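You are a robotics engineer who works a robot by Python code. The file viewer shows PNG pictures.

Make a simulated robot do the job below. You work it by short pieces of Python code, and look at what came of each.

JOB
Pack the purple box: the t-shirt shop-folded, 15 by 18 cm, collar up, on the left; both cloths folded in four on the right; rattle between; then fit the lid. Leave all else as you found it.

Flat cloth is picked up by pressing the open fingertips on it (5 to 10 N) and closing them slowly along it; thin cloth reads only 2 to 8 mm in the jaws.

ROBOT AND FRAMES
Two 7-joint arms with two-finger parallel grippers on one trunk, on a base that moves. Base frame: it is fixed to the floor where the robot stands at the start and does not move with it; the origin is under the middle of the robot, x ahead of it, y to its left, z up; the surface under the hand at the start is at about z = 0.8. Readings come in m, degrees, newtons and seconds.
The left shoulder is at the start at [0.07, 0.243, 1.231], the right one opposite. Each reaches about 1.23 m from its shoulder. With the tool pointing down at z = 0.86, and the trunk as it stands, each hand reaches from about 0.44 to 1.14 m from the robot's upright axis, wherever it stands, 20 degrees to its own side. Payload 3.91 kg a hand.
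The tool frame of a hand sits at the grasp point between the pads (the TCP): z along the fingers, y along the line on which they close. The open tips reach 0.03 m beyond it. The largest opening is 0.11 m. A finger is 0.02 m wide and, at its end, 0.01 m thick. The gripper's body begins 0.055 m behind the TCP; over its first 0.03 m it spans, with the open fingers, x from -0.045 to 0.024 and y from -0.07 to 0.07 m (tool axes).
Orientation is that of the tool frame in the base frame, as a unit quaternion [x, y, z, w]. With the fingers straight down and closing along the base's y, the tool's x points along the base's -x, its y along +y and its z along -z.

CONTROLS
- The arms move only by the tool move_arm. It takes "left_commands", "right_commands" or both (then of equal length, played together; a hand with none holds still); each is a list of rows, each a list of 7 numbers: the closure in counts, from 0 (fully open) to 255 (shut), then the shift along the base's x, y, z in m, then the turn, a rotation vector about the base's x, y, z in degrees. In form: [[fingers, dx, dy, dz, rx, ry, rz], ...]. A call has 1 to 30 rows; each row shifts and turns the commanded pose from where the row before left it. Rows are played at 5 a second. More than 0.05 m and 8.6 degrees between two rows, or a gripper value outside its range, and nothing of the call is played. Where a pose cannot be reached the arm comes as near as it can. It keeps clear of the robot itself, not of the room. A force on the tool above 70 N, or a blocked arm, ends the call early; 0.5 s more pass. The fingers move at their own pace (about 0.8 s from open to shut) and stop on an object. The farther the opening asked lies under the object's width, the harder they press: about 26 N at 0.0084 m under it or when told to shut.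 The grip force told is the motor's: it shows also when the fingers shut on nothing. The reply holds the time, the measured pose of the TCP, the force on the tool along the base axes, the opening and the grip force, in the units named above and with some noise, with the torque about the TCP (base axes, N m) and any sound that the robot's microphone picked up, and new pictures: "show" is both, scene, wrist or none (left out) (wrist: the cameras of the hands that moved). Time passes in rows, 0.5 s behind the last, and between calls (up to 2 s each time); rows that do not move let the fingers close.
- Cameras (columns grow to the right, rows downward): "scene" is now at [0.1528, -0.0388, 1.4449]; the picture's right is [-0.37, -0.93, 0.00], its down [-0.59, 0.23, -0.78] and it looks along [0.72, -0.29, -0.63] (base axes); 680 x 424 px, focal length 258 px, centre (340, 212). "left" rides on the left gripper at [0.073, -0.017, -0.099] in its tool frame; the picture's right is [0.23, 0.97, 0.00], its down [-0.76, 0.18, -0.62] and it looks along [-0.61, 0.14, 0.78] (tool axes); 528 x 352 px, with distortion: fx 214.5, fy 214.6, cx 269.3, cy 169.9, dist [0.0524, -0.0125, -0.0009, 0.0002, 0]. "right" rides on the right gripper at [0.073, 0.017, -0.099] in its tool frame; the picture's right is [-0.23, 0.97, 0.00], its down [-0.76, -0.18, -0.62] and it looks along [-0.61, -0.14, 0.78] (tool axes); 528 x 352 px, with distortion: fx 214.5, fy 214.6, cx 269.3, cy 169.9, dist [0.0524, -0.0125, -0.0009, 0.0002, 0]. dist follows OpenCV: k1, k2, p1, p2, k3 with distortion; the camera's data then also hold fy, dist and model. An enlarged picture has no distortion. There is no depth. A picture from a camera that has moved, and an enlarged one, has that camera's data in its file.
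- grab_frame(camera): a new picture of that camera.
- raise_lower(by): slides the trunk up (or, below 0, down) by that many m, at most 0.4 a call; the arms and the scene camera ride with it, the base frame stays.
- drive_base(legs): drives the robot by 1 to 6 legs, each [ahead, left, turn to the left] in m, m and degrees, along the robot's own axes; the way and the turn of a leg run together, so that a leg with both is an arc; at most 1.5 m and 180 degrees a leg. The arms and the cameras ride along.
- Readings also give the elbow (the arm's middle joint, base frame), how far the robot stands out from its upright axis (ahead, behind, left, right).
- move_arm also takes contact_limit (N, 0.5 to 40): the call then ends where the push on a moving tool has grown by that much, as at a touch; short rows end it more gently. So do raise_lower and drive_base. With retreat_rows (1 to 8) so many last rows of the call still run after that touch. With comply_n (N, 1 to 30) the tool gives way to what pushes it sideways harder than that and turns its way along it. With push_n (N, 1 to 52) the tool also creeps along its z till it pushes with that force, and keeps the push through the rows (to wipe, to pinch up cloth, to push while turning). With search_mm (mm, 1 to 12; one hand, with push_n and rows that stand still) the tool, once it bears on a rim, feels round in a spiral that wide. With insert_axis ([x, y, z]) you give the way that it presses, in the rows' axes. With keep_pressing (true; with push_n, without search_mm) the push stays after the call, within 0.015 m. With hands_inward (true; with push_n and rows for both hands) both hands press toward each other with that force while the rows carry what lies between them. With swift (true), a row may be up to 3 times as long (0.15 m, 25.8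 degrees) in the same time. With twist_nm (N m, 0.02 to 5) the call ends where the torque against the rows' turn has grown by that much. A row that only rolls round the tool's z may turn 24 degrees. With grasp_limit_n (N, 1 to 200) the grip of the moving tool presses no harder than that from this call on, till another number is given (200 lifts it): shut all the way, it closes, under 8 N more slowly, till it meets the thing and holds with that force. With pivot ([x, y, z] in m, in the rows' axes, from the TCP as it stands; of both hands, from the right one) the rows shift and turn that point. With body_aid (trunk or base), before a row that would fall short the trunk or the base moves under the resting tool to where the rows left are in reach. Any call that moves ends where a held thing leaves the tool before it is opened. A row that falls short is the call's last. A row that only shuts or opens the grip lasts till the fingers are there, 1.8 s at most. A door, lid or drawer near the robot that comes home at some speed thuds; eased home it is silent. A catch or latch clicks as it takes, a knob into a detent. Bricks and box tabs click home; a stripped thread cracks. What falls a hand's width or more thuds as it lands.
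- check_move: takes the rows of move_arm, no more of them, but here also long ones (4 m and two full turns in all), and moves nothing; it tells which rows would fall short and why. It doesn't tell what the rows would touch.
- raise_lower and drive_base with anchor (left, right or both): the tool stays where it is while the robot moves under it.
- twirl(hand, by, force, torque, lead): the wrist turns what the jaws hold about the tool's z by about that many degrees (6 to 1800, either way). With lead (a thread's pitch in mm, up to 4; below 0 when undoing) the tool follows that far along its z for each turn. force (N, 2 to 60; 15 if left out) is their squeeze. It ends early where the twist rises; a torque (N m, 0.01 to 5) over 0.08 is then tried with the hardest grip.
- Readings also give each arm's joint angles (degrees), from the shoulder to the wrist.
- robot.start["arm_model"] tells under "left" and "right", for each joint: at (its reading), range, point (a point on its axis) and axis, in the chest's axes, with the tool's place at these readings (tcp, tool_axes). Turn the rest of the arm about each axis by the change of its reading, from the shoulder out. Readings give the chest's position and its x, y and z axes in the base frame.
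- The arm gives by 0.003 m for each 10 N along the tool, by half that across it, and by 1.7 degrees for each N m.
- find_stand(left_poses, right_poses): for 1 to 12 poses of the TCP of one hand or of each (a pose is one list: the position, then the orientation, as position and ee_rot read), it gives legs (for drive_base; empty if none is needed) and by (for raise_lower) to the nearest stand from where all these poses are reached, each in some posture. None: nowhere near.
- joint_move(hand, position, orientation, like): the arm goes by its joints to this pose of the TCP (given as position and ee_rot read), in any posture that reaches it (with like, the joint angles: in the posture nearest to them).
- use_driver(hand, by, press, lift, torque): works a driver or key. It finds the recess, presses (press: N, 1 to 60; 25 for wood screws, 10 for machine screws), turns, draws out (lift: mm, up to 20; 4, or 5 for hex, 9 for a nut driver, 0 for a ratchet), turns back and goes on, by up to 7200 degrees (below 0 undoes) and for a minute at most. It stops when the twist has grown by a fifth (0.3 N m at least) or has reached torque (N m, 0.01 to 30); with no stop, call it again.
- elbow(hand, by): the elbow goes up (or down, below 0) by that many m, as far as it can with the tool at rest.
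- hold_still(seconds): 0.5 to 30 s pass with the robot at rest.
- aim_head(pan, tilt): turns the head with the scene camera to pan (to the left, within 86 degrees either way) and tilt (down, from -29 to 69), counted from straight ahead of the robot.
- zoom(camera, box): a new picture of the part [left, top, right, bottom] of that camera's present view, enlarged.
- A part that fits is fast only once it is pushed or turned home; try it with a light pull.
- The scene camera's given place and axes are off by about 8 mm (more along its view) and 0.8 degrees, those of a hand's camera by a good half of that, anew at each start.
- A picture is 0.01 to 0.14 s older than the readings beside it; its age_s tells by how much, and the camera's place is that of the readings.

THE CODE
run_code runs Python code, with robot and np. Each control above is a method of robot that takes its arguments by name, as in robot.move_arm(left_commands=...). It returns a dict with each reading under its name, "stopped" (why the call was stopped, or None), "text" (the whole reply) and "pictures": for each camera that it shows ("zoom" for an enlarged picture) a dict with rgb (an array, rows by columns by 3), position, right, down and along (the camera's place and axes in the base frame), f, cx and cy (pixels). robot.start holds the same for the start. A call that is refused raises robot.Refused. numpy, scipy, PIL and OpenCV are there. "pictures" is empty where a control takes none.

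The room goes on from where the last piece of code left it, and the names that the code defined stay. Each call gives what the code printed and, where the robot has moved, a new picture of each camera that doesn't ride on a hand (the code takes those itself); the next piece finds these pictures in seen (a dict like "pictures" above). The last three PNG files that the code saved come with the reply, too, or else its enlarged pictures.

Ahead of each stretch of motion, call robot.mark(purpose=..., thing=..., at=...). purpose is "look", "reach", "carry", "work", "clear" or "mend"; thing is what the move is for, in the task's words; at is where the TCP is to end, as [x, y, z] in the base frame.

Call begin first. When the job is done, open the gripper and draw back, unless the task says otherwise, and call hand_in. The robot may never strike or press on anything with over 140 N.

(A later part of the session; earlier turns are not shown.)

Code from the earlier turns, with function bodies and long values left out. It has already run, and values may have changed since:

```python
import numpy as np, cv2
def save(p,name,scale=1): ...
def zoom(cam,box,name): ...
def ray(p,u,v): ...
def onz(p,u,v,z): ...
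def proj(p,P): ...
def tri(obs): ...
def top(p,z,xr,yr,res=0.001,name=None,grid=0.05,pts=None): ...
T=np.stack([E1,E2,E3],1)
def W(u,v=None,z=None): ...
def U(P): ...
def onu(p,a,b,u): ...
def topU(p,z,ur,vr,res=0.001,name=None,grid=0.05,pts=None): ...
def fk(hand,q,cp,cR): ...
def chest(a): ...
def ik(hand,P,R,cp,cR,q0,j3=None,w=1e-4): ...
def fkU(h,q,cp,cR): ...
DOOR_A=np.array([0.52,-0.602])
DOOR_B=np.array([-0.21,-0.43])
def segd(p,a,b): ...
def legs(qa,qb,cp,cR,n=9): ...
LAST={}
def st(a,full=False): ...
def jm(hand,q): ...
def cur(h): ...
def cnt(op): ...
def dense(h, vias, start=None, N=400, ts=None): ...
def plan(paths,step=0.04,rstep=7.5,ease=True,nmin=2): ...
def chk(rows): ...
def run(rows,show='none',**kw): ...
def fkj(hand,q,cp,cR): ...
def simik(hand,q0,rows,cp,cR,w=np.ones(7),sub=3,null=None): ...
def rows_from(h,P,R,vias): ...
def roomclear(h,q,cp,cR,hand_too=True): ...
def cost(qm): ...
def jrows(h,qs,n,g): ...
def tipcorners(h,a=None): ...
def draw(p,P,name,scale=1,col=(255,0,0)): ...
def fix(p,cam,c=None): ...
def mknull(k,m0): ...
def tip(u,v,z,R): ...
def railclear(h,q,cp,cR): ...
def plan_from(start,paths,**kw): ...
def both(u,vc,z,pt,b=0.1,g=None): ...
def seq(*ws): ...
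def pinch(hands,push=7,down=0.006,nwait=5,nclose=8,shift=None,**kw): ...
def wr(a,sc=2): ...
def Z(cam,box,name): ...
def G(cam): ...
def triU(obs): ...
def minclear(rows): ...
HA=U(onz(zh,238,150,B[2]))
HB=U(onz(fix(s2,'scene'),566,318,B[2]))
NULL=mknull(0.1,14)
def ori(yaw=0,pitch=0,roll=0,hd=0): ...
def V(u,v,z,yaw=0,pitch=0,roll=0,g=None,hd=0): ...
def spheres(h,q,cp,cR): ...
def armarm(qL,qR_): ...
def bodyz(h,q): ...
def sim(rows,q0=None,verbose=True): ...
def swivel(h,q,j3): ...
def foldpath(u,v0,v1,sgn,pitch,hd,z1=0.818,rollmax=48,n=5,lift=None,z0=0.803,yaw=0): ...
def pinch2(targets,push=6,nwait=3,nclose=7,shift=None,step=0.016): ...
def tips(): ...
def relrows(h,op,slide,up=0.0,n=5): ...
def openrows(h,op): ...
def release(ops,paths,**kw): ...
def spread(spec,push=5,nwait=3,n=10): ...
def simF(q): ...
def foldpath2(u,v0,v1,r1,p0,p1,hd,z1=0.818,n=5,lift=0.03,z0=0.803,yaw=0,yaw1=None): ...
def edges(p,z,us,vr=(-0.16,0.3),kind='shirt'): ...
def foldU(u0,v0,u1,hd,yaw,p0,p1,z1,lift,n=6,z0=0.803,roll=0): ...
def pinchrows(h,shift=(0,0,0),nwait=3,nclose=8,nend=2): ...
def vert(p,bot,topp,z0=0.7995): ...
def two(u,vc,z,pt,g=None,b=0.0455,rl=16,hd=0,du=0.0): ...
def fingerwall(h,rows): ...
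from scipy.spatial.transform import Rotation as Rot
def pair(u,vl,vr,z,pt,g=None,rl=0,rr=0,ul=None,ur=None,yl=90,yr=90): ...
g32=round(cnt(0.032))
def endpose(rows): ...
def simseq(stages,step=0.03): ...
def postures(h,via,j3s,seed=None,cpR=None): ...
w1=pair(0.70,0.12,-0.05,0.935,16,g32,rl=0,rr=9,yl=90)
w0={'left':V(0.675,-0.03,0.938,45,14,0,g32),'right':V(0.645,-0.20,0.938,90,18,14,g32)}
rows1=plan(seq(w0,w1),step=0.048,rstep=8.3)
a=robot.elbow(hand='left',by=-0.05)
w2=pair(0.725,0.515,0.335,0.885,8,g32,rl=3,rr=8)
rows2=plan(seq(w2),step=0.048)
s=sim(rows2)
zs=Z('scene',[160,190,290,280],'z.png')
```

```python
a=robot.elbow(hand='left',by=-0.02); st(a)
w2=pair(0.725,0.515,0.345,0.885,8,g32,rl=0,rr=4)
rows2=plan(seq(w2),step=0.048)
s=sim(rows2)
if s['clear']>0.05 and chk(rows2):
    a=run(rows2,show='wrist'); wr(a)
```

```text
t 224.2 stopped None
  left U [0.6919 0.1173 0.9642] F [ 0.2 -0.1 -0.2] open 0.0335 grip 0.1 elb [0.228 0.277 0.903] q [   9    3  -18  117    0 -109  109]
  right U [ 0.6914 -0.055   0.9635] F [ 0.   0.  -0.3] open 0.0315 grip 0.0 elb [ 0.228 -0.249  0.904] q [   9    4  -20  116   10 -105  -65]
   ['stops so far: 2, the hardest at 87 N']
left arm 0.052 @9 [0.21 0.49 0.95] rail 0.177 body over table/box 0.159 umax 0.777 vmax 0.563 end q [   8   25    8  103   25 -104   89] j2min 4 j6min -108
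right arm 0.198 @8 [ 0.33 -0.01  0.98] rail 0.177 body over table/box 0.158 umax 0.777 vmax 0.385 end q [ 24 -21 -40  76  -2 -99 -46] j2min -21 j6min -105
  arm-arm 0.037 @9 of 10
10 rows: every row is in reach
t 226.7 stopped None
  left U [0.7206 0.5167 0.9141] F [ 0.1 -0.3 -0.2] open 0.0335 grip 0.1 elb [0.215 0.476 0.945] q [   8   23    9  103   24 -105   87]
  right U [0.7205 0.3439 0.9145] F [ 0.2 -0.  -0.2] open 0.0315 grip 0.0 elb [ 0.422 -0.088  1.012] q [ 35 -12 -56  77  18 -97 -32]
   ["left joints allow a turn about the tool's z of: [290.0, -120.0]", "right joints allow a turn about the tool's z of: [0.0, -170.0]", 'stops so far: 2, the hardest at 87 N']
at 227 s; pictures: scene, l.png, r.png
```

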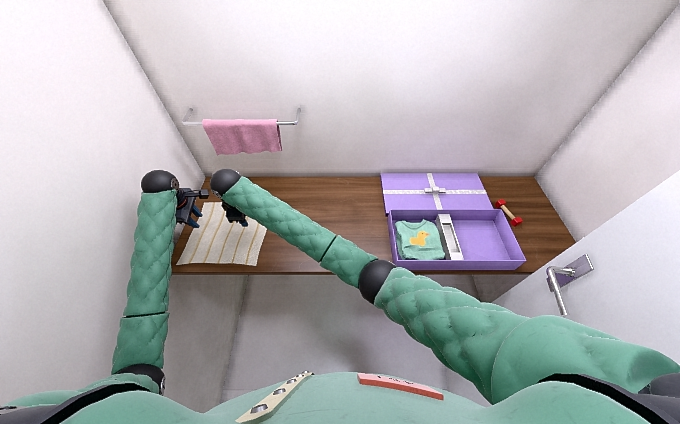

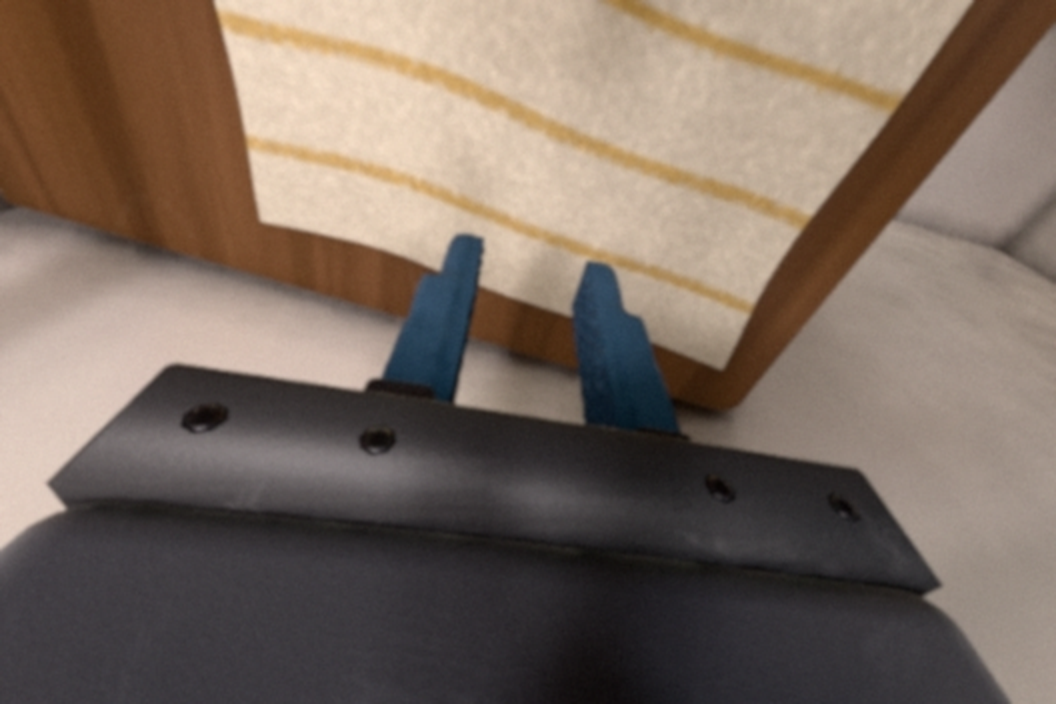

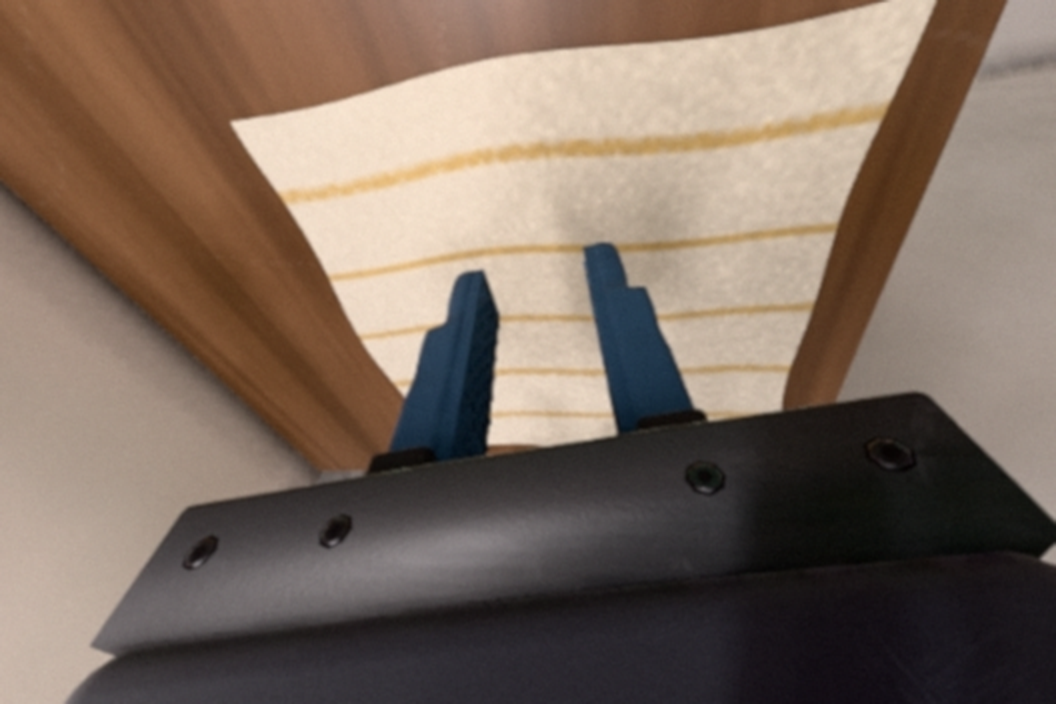

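```python
l=G('left');r=G('right')
t=topU(l,0.801,(0.55,0.92),(0.25,0.62),0.0005,'t.png')
t=topU(r,0.801,(0.55,0.92),(0.25,0.62),0.0005,'t2.png')
zbox=Z('scene',[372,165,532,280],'z.png')
```

```text
at 227 s; pictures: t.png, t2.png, z.png
```

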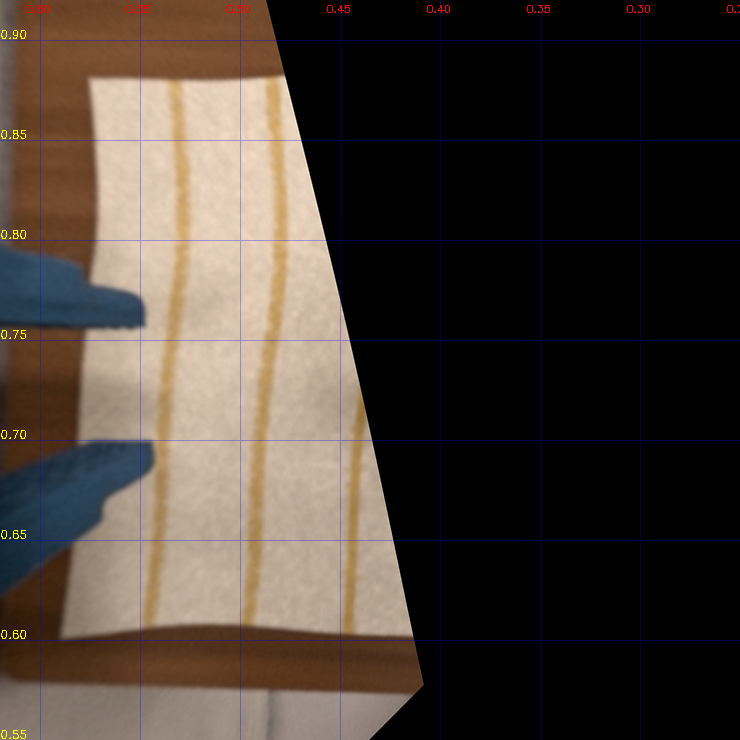

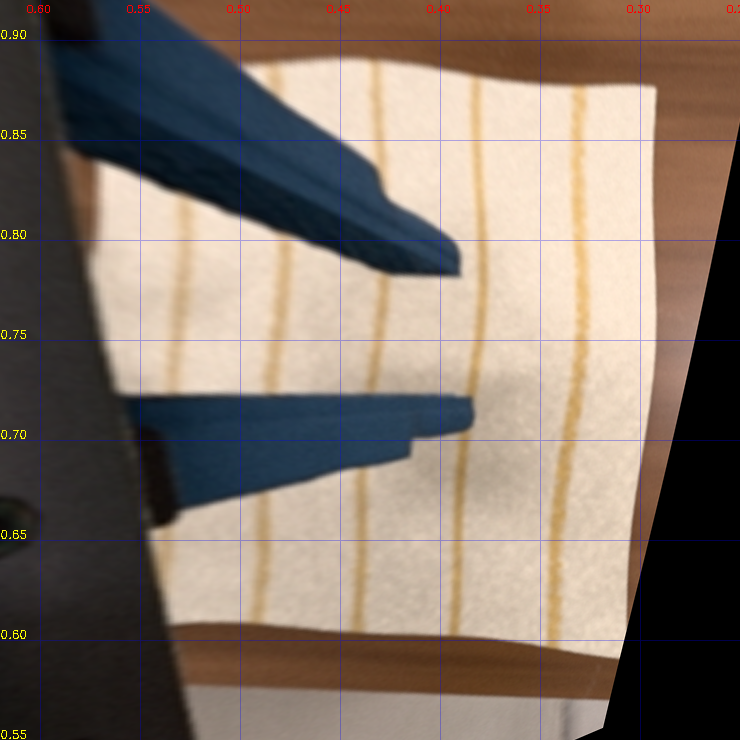

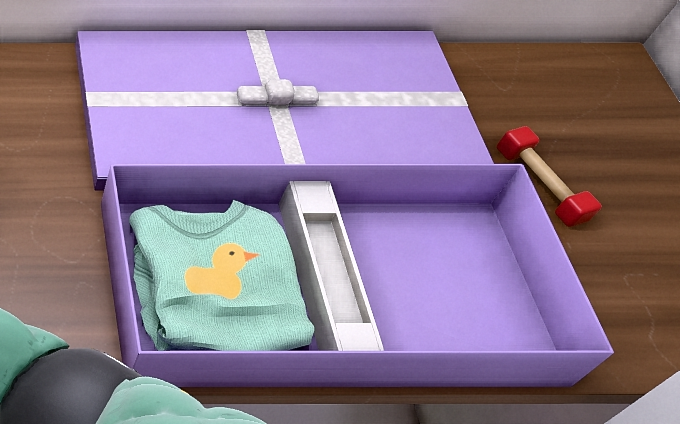

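```python
tg={'left':V(0.7425,0.52,0.803,90,0,0,g32,-2),'right':V(0.737,0.35,0.803,90,0,0,g32,-2)}
rows=plan({h:[tg[h]] for h in tg},step=0.02)
s=sim(rows)
if s['clear']>0.05:
    a=run(rows)
    if not a['stopped']:
        robot.mark(purpose="work",thing="striped cloth",at=W(0.7425,0.52,0.832).tolist())
        a=run({h:pinchrows(h,nwait=3,nclose=7,nend=2) for h in tg},show='wrist',push_n=6.5); wr(a); tips()
        z=Z('scene',[160,170,290,280],'z.png')
```

```text
left arm 0.051 @5 [0.24 0.48 0.95] rail 0.160 body over table/box 0.085 umax 0.808 vmax 0.567 end q [  11   23    4   91   23 -102   85] j2min 23 j6min -104
right arm 0.180 @5 [ 0.43 -0.05  1.03] rail 0.164 body over table/box 0.085 umax 0.803 vmax 0.397 end q [ 36 -15 -56  61  22 -93 -33] j2min -15 j6min -96
  arm-arm 0.027 @5 of 6
t 229.0 stopped None
  left U [0.7432 0.5201 0.8321] F [-0.1 -0.3  0.1] open 0.0335 grip 0.0 elb [0.243 0.471 0.95 ] q [  11   23    4   91   22 -103   85]
  right U [0.7373 0.3498 0.8331] F [ 0.1 -0.2 -0.2] open 0.0315 grip 0.1 elb [ 0.444 -0.067  1.039] q [ 38 -14 -59  61  26 -92 -31]
   ["left joints allow a turn about the tool's z of: [290.0, -130.0]", "right joints allow a turn about the tool's z of: [0.0, -160.0]", 'stops so far: 2, the hardest at 87 N']
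t 233.6 stopped None
  left U [0.7433 0.5201 0.8311] F [-0.8 -2.   6.3] open 0.0018 grip 25.9 elb [0.244 0.47  0.95 ] q [  11   23    5   90   22 -103   84]
  right U [0.7377 0.3505 0.8303] F [-0.2 -0.1  6.9] open 0.0018 grip 26.1 elb [ 0.444 -0.064  1.04 ] q [ 38 -14 -59  60  26 -92 -31]
   ["left joints allow a turn about the tool's z of: [290.0, -130.0]", "right joints allow a turn about the tool's z of: [0.0, -150.0]", 'stops so far: 2, the hardest at 87 N']
left tip [0.7434 0.52   0.8011]
right tip [0.7376 0.3506 0.8003]
at 234 s; pictures: scene, l.png, r.png, z.png
```

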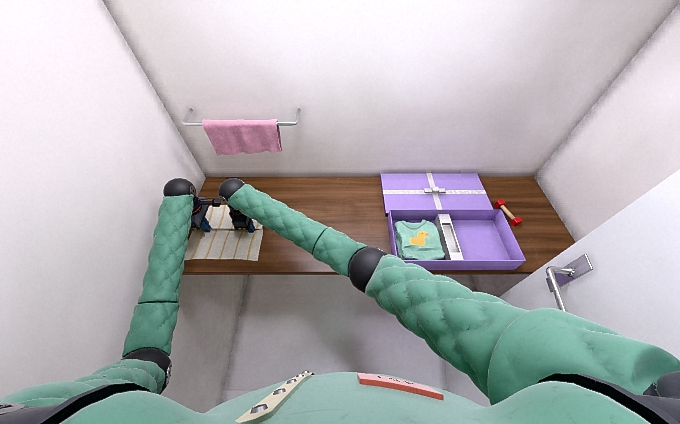

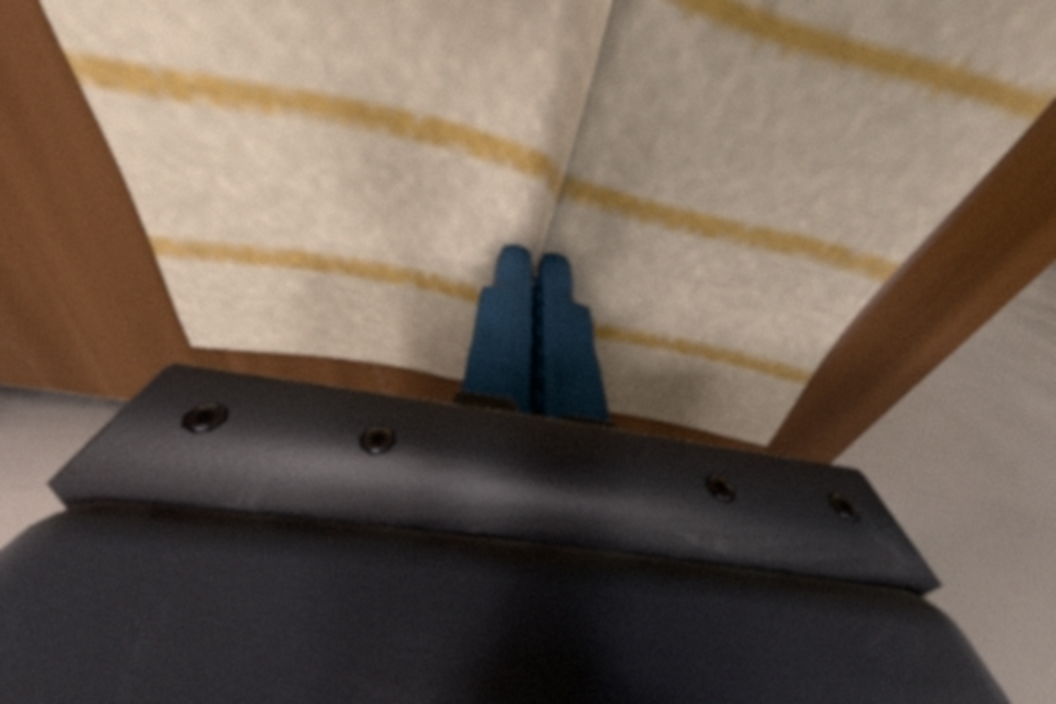

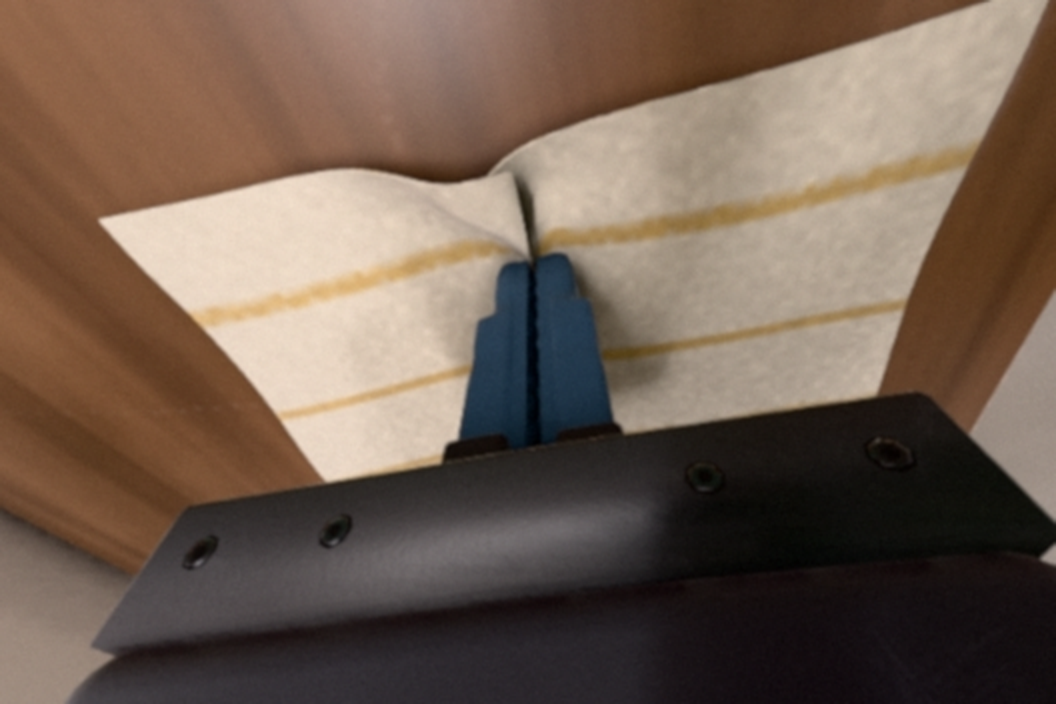

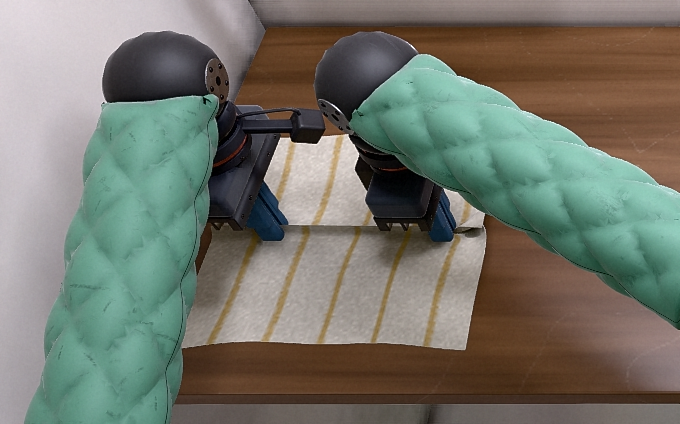

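```python
def pr(u,vc,z,pt,g=None,b=0.0852,hd=0,rl=0,rr=0):
    du=-b*np.sin(np.radians(hd))
    return {'left':V(u+du,vc+b,z,90,pt,rl,g,hd),'right':V(u-du,vc-b,z,90,pt,rr,g,hd)}
rows=plan(seq(pr(0.7405,0.435,0.86,6,hd=-2),pr(0.742,0.41,0.94,18,hd=-2),pr(0.765,0.24,0.965,26,hd=-1.5),pr(0.785,0.045,0.955,30,hd=-1.3)),step=0.034)
s=sim(rows)
if s['clear']>0.045 and chk(rows):
    robot.mark(purpose="work",thing="striped cloth",at=W(0.63,0.13,0.83).tolist())
    a=run(rows,show='wrist'); wr(a); tips()
    z=Z('scene',[250,150,400,280],'z.png')
```

```text
left arm 0.050 @2 [0.23 0.48 0.95] rail 0.137 body over table/box 0.098 umax 0.808 vmax 0.568 end q [ 12   3 -16 112  -3 -94 105] j2min 2 j6min -103
right arm -0.002 @19 [ 0.4  -0.45  1.05] rail 0.150 body over table/box 0.098 umax 0.801 vmax 0.399 end q [ 35  28 -56 111  20 -90 -31] j2min -13 j6min -100
  arm-arm 0.027 @0 of 20
at 234 s; pictures: none, as the robot has not moved
```

```python
rows=plan(seq(pr(0.7405,0.435,0.86,6,hd=-2),pr(0.742,0.41,0.94,18,hd=-2),pr(0.76,0.29,0.965,25,hd=-1.5),pr(0.775,0.15,0.965,29,hd=-1.3)),step=0.034)
s=sim(rows); print(fkU('right',s['right'],*chest(LAST))[2][3].round(3))
for j3 in(-45,-35,-30,-25,-20):
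    q=swivel('right',s['right'],j3); print('swivel',j3,np.round(q),fkU('right',q,*chest(LAST))[2][3].round(3))
if s['clear']>0.045 and chk(rows):
    robot.mark(purpose="work",thing="striped cloth",at=W(0.63,0.13,0.83).tolist())
    a=run(rows,show='wrist'); wr(a); tips()
    z=Z('scene',[230,150,380,280],'z.png')
```

```text
left arm 0.050 @2 [0.23 0.48 0.95] rail 0.141 body over table/box 0.098 umax 0.808 vmax 0.568 end q [ 10   8  -9 116   5 -96 101] j2min 8 j6min -103
right arm 0.083 @15 [ 0.44 -0.36  1.04] rail 0.150 body over table/box 0.098 umax 0.801 vmax 0.399 end q [ 38  18 -59 107  17 -95 -28] j2min -13 j6min -100
  arm-arm 0.027 @0 of 16
[ 0.439 -0.362  1.035]
swivel -45 [ 27.  10. -45. 107.   5. -98. -43.] [ 0.368 -0.288  0.967]
swivel -35 [ 19.   1. -35. 107.  -5. -98. -55.] [ 0.313 -0.211  0.934]
swivel -30 [ 16.  -4. -30. 107. -10. -97. -62.] [ 0.285 -0.165  0.926]
swivel -25 [ 13. -10. -25. 107. -16. -96. -69.] [ 0.258 -0.113  0.925]
swivel -20 [ 10. -16. -20. 107. -21. -93. -76.] [ 0.233 -0.058  0.932]
16 rows: every row is in reach
t 237.3 stopped None
  left U [0.7623 0.2341 0.9889] F [ 0.2 -1.7 -0.4] open 0.0018 grip 25.9 elb [0.239 0.328 0.909] q [ 10   8  -8 116   5 -96 100]
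  right U [0.7583 0.0632 0.9896] F [-0.2  2.1 -0.1] open 0.0016 grip 25.7 elb [ 0.437 -0.363  1.025] q [ 37  18 -58 107  16 -96 -29]
   ["left joints allow a turn about the tool's z of: [360.0, -40.0]", "right joints allow a turn about the tool's z of: [110.0, -210.0]", 'stops so far: 2, the hardest at 87 N']
left tip [0.7768 0.2337 0.9626]
right tip [0.7728 0.0631 0.9633]
at 237 s; pictures: scene, l.png, r.png, z.png
```

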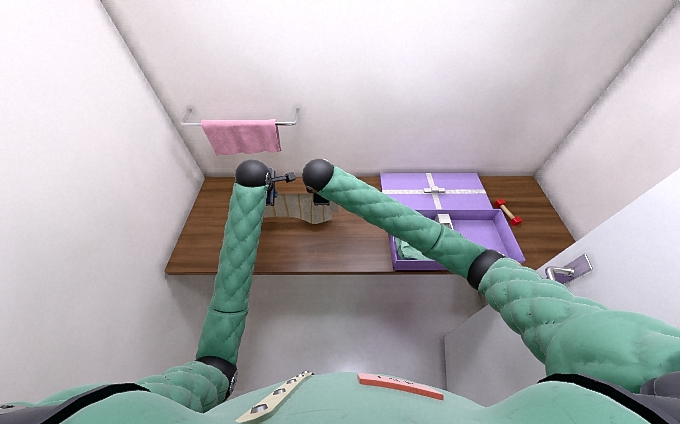

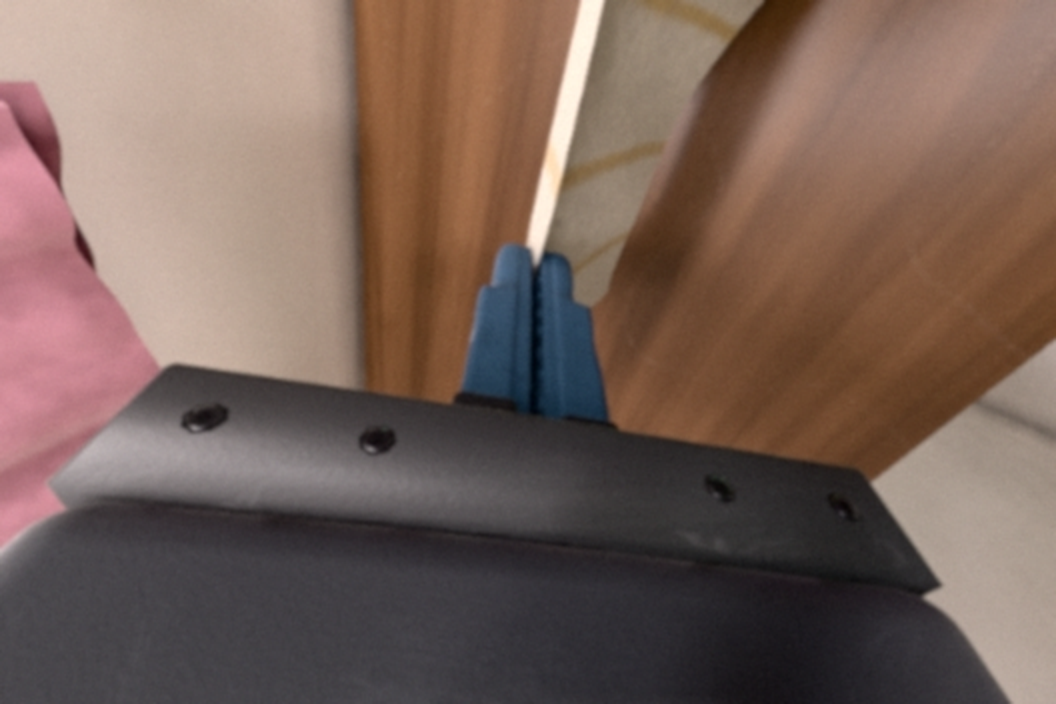

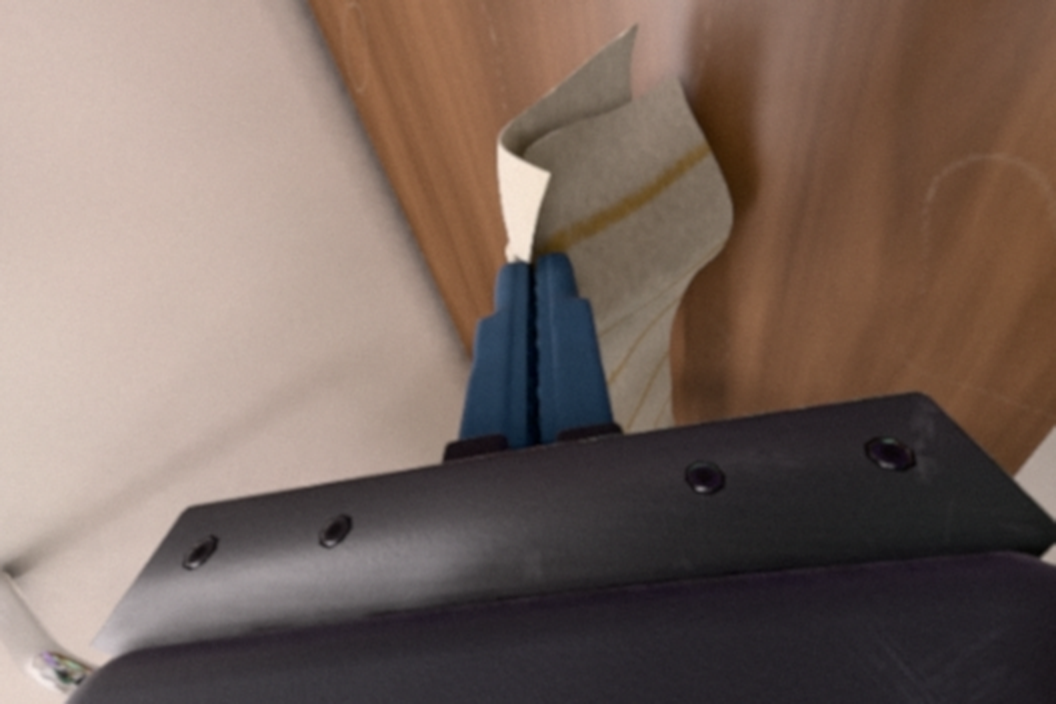

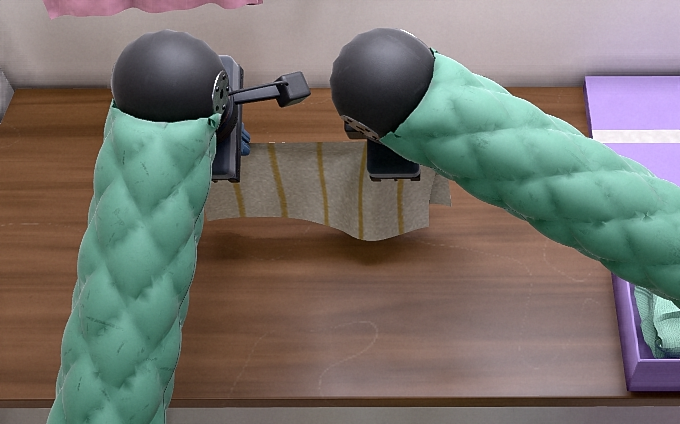

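```python
a=robot.elbow(hand='right',by=-0.088); st(a)
H=-1.3
rows=plan(seq(pr(0.815,0.085,0.955,30,hd=H,b=0.085),pr(0.825,0.06,0.938,31,hd=H,b=0.085),pr(0.80,0.055,0.917,33,hd=H,b=0.085),pr(0.75,0.055,0.895,36,hd=H,b=0.085),pr(0.695,0.055,0.853,41,hd=H,b=0.085),pr(0.642,0.055,0.810,45,hd=H,b=0.085)),step=0.022)
s=sim(rows); chk(rows)
```

```text
t 239.0 stopped None
  left U [0.7622 0.2351 0.9886] F [-0.  -2.3 -0.2] open 0.0018 grip 26.2 elb [0.239 0.328 0.909] q [ 10   8  -8 116   5 -96 100]
  right U [0.7584 0.0644 0.9893] F [-0.1  2.3 -0.3] open 0.0016 grip 26.2 elb [ 0.331 -0.243  0.939] q [ 22   4 -38 107  -2 -98 -51]
   ['stops so far: 2, the hardest at 87 N']
left arm 0.185 @9 [0.18 0.29 0.89] rail 0.108 body over table/box 0.042 umax 0.837 vmax 0.273 end q [-14   7 -18 118 -14 -59 112] j2min 2 j6min -95
right arm 0.076 @17 [ 0.12 -0.37  0.91] rail 0.167 body over table/box 0.042 umax 0.834 vmax 0.103 end q [ -2  18 -41 115 -20 -69 -41] j2min 4 j6min -97
  arm-arm 0.027 @17 of 18
18 rows: every row is in reach
at 239 s; pictures: scene
```

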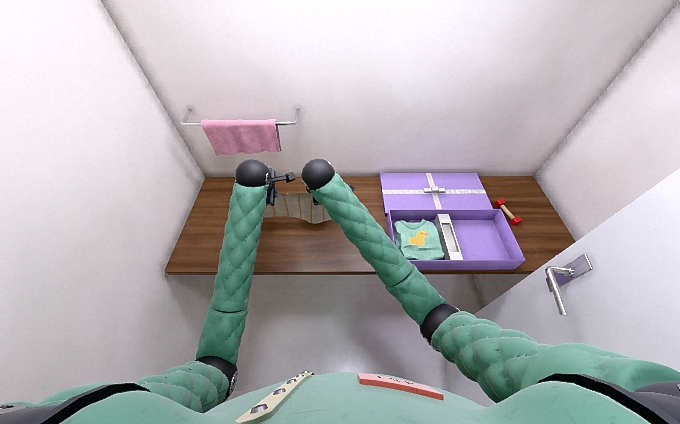

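```python
a=run(rows,show='wrist'); wr(a); tips()
z=Z('scene',[270,170,390,280],'z.png')
```

```text
t 243.6 stopped None
  left U [0.6221 0.1397 0.8313] F [ 0.2 -1.8 -0.2] open 0.0018 grip 26.1 elb [0.018 0.312 0.9  ] q [-14   6 -18 117 -14 -59 112]
  right U [ 0.6186 -0.0306  0.8313] F [-0.1  1.7  0.2] open 0.0016 grip 26.0 elb [ 0.119 -0.37   0.91 ] q [ -2  18 -41 114 -20 -69 -41]
   ["left joints allow a turn about the tool's z of: [360.0, -20.0]", "right joints allow a turn about the tool's z of: [60.0, -220.0]", 'stops so far: 2, the hardest at 87 N']
left tip [0.6434 0.1394 0.8101]
right tip [ 0.6398 -0.031   0.8101]
at 244 s; pictures: scene, l.png, r.png, z.png
```

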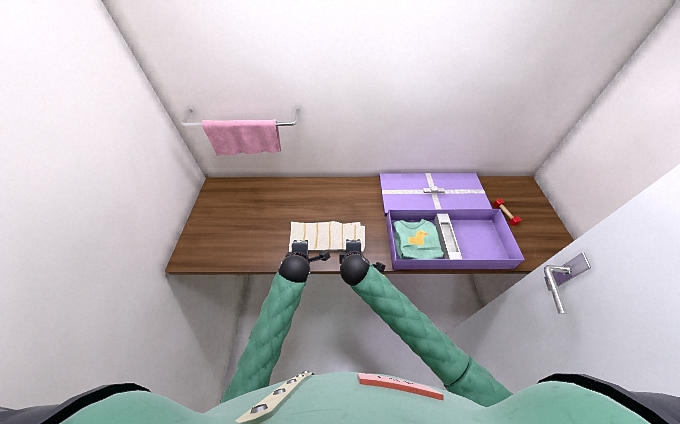

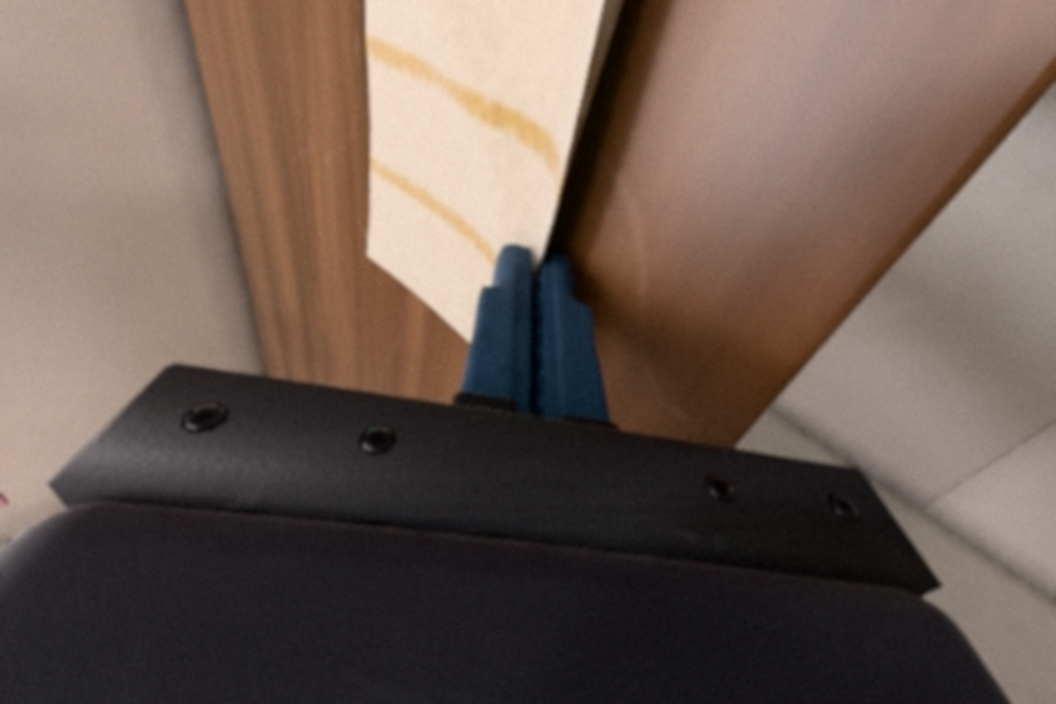

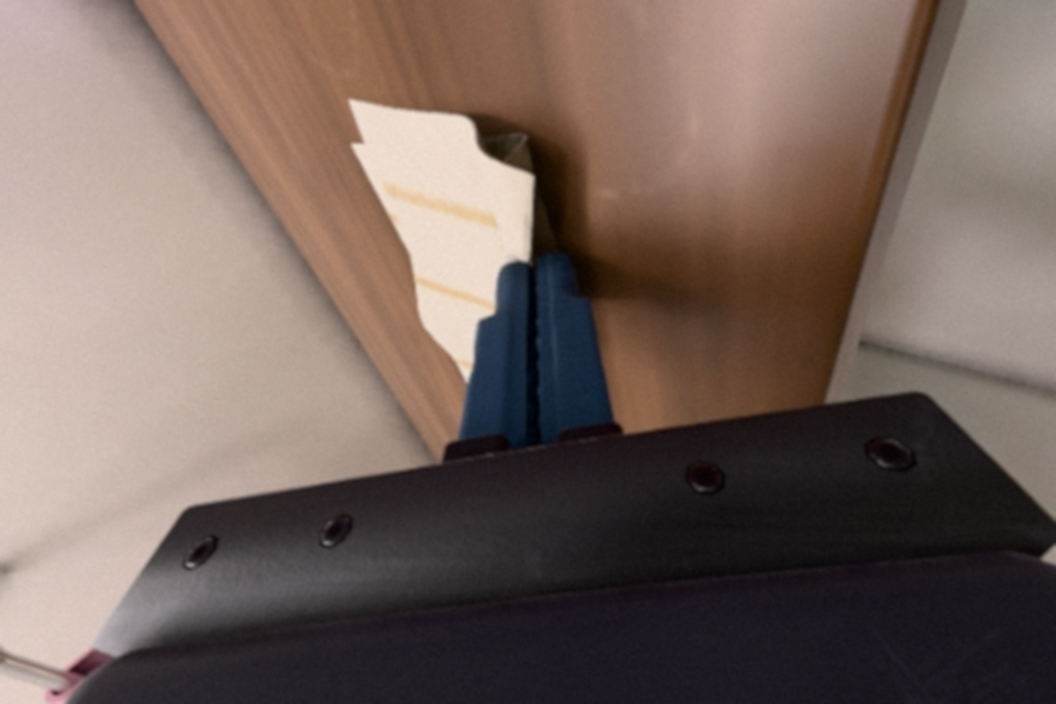

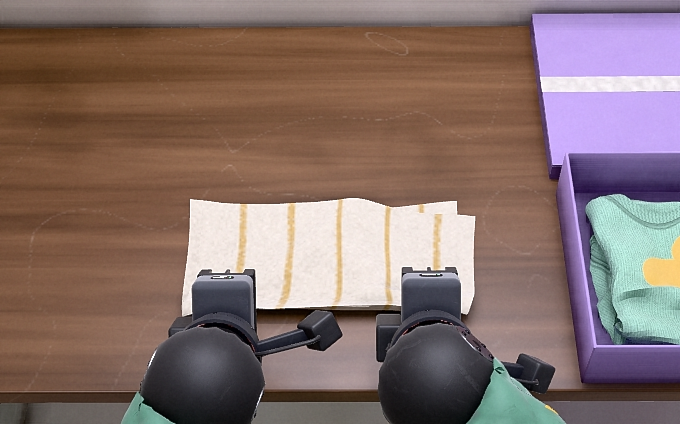

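```python
g26=round(cnt(0.026)); g44=round(cnt(0.044))
paths={'left':[V(0.618,0.14,0.842,90,45,0,g26),V(0.625,0.17,0.885,90,42,0,g26),V(0.68,0.255,0.95,90,36,0,g26),V(0.735,0.33,1.0,90,30,0,g26)],
       'right':[V(0.615,-0.03,0.842,90,45,0,g26),V(0.62,-0.025,0.88,72,38,0,g26),V(0.665,0.01,0.89,35,20,0,g44),V(0.70,0.05,0.875,0,4,0,g44)]}
rows=release({'left':0.026,'right':0.026},paths,step=0.04,rstep=8.3)
s=sim(rows)
if s['clear']>0.045 and s['aa']>0.015 and chk(rows):
    robot.mark(purpose="clear",thing="striped cloth",at=W(0.70,0.05,0.905).tolist())
    a=run(rows,show='wrist'); wr(a); tips()
    z=Z('scene',[270,170,390,280],'z.png')
```

```text
left arm 0.141 @16 [0.21 0.41 0.92] rail 0.180 body over table/box 0.031 umax 0.749 vmax 0.377 end q [  7  16  -2 122  14 -97 100] j2min 6 j6min -97
right arm 0.067 @2 [ 0.11 -0.37  0.91] rail 0.211 body over table/box 0.066 umax 0.743 vmax 0.115 end q [   8  -20  -13  100  -20 -109    8] j2min -19 j6min -109
  arm-arm 0.028 @0 of 17
17 rows: every row is in reach
t 249.4 stopped stopped in row 12 (right hand): the arm was blocked (forearm on something outside); the commanded pose is now the measured one
  left U [0.6598 0.2519 0.9713] F [ 0.3 -0.2 -0.2] open 0.026 grip 0.0 elb [0.11  0.372 0.902] q [ -4  12  -8 128   4 -85 104]
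  right U [0.6501 0.014  0.918 ] F [0.2 0.1 0.1] open 0.0429 grip 0.0 elb [ 0.337 -0.407  0.977] q [ 25  23 -56 115  16 -98  22]
   ["left joints allow a turn about the tool's z of: [360.0, -50.0]", "right joints allow a turn about the tool's z of: [120.0, -260.0]", 'the right forearm leant on something, up to 71 N', 'hardest press of base, trunk or arm so far: 67 N', 'stops so far: 3, the hardest at 87 N', 'stopped in row 12 (right hand): the arm was blocked (forearm on something outside); the commanded pose is now the measured one']
left tip [0.6777 0.2518 0.9472]
right tip [0.6606 0.0138 0.8899]
at 249 s; hardest press of base, trunk or arm so far: 67 N; pictures: scene, l.png, r.png, z.png
```

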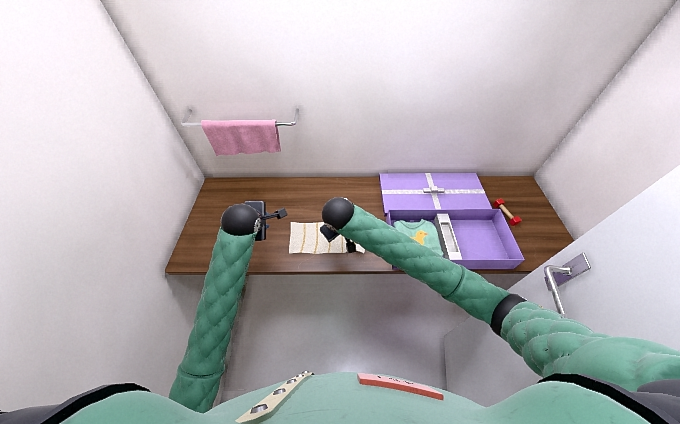

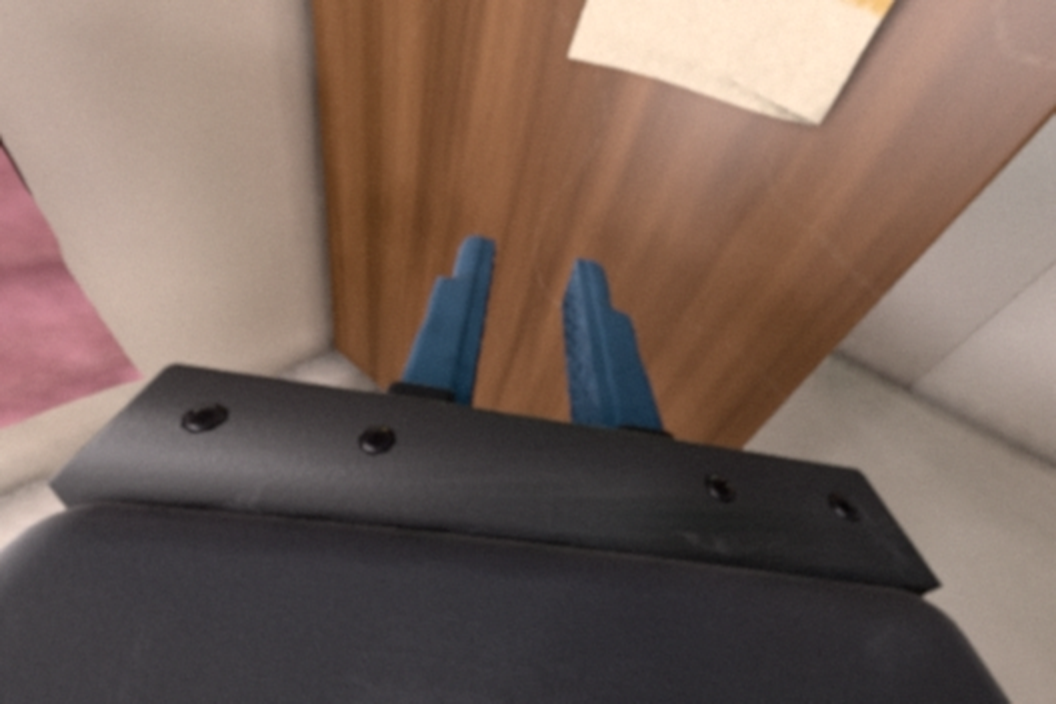

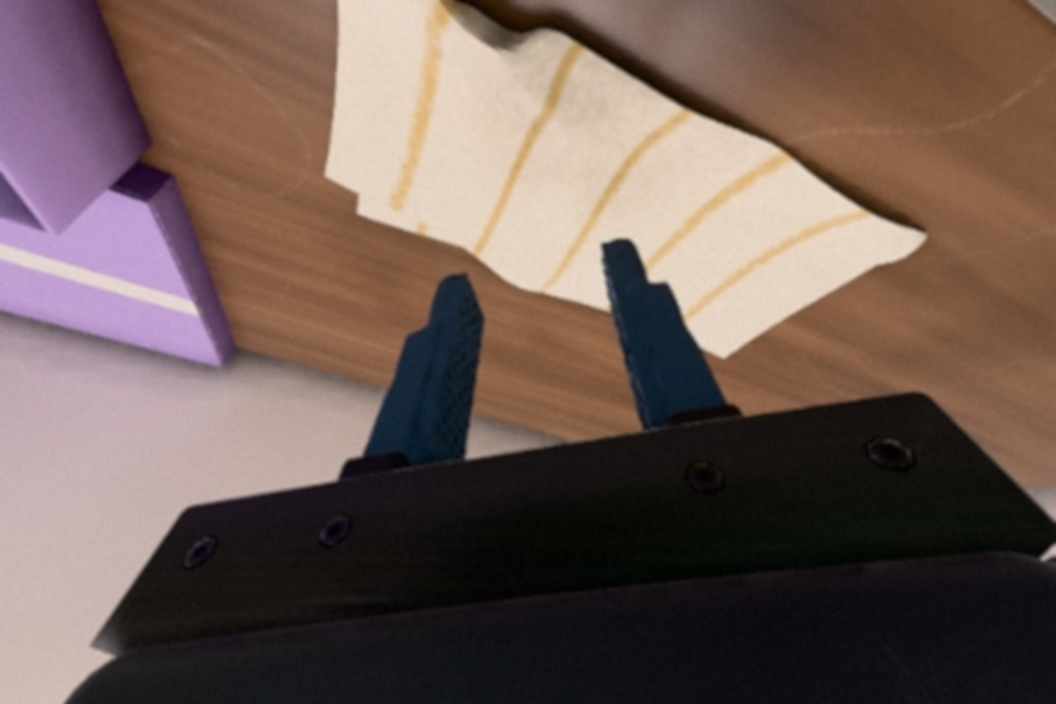

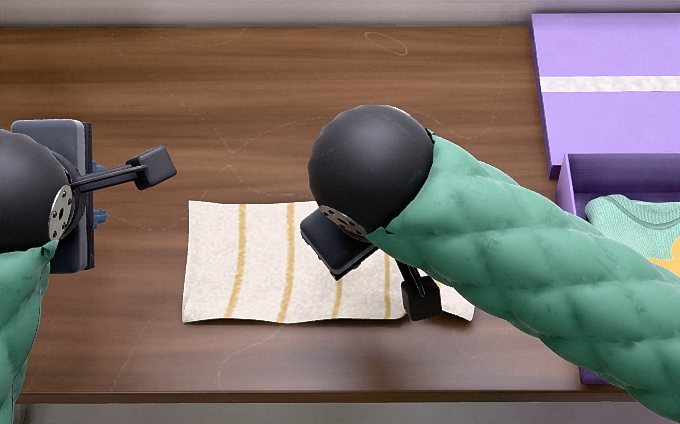

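```python
def safe(rows,q0=None,clear=0.03,aa=0.012,j2=-8,j6=-109.5,check=True):
    s=sim(rows,q0); cp,cR=chest(LAST); ok=s['clear']>clear and s['aa']>aa
    for h,r in rows.items():
        S=simik(h,np.array(q0[h] if q0 and h in q0 else LAST[h+'_joint angles']),r,cp,cR,null=NULL)
        if S[:,1].min()<j2 or S[:,5].min()<j6 or S[:,3].max()>138: print('  LIMIT',h,S[:,1].min().round(),S[:,5].min().round(),S[:,3].max().round()); ok=False
    if ok and check and q0 is None: ok=chk(rows)
    s['ok']=ok; print('  OK' if ok else '  NOT OK'); return s
zd=Z('scene',[480,160,680,400],'z.png')
print(HA,HB,DOOR_A,DOOR_B)
for nm,P in[('HA',HA),('HB',HB),('door top?',[*DOOR_A,1.0125])]: print(nm,proj(zd,W(*P)))
r=G('right'); t=topU(r,0.803,(0.58,0.82),(-0.13,0.24),0.0005,'t.png')
t=topU(z,0.803,(0.58,0.82),(-0.13,0.24),0.0005,'t2.png')
```

```text
[ 0.462  -0.5265  1.0125] [ 0.3524 -0.4982  1.0125] [ 0.52  -0.602] [-0.21 -0.43]
HA [446.7883 192.7081]
HB [467.8629 270.1913]
door top? [476.1303 157.3701]
at 249 s; hardest press of base, trunk or arm so far: 67 N; pictures: z.png, t.png, t2.png
```

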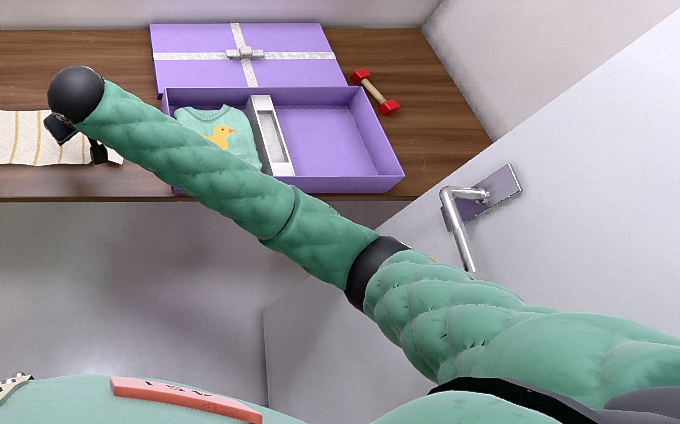

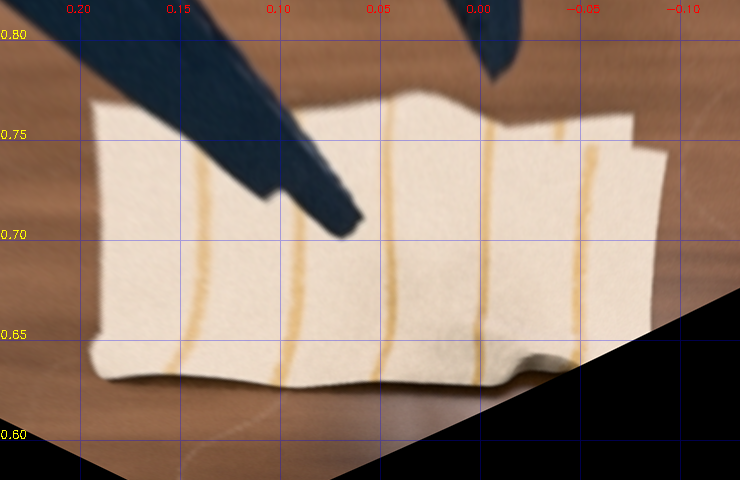

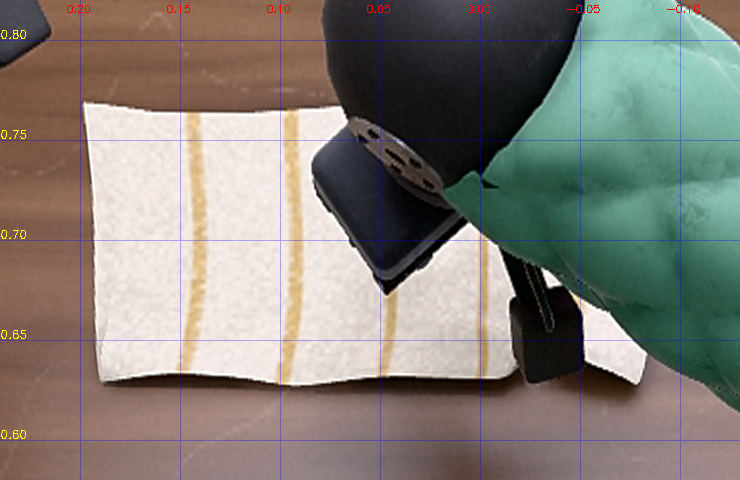

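```python
def VR(u,v,z,hd,lean,tilt=0,g=None):
    # yaw-0 grip leaning 'lean' along the fold, turned by hd about vertical, then pitched by tilt about the table's v axis
    R=T@Rot.from_euler('y',-tilt,degrees=True).as_matrix()@T.T@ori(0,lean,0,hd)
    return (tip(u,v,z,R),R,g)
g40=round(cnt(0.040))
def chain(stages,h='right',step=0.03,**kw):
    q=None;st0=None;ok=True
    for i,w in enumerate(stages):
        r=plan({h:w},step=step,rstep=8) if st0 is None else plan_from({h:st0},{h:w},step=step,rstep=8)
        print('-- stage',i,len(r[h])); s=safe(r,q,check=False,**kw); ok&=s['ok']; q={k:s[k] for k in('left','right')}; st0=w[-1][:2]
    return ok
L=18
stA=[VR(0.695,0.045,0.855,8,L,0,g40),VR(0.703,0.053,0.806,0,L,0,g40)]
stB=[VR(0.703,0.053,0.87,0,L),VR(0.705,0.035,0.96,0,L),VR(0.72,-0.12,1.02,-18,L,4),VR(0.74,-0.33,1.025,-58,L,14),VR(0.75,-0.495,1.01,-90,L,22)]
stC=[VR(0.755,-0.50,0.94,-90,L,24),VR(0.715,-0.50,0.915,-90,L,26),VR(0.655,-0.50,0.87,-90,L,24),VR(0.608,-0.50,0.825,-90,L,15)]
chain([stA,stB,stC])
```

```text
-- stage 0 8
right arm 0.038 @0 [ 0.33 -0.4   0.98] rail 0.276 body over table/box 0.078 umax 0.716 vmax 0.118 end q [ 18  12 -47 100   8 -92  47] j2min 11 j6min -97
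  arm-arm 0.061 @7 of 8
  OK
-- stage 1 31
right arm -0.013 @30 [ 0.23 -0.46  0.97] rail 0.240 body over table/box 0.092 umax 0.784 vmax 0.118 end q [  11   26    4  113    8 -103   93] j2min 11 j6min -112
  arm-arm 0.055 @1 of 31
  LIMIT right 11.0 -113.0 121.0
  NOT OK
-- stage 2 12
right arm -0.016 @11 [ 0.06 -0.45  0.94] rail 0.547 body over table/box 0.031 umax 0.786 vmax -0.361 end q [-10  24   6 113   6 -91  94] j2min 23 j6min -100
  arm-arm 0.532 @6 of 12
  NOT OK
at 249 s; hardest press of base, trunk or arm so far: 67 N; pictures: none, as the robot has not moved
```

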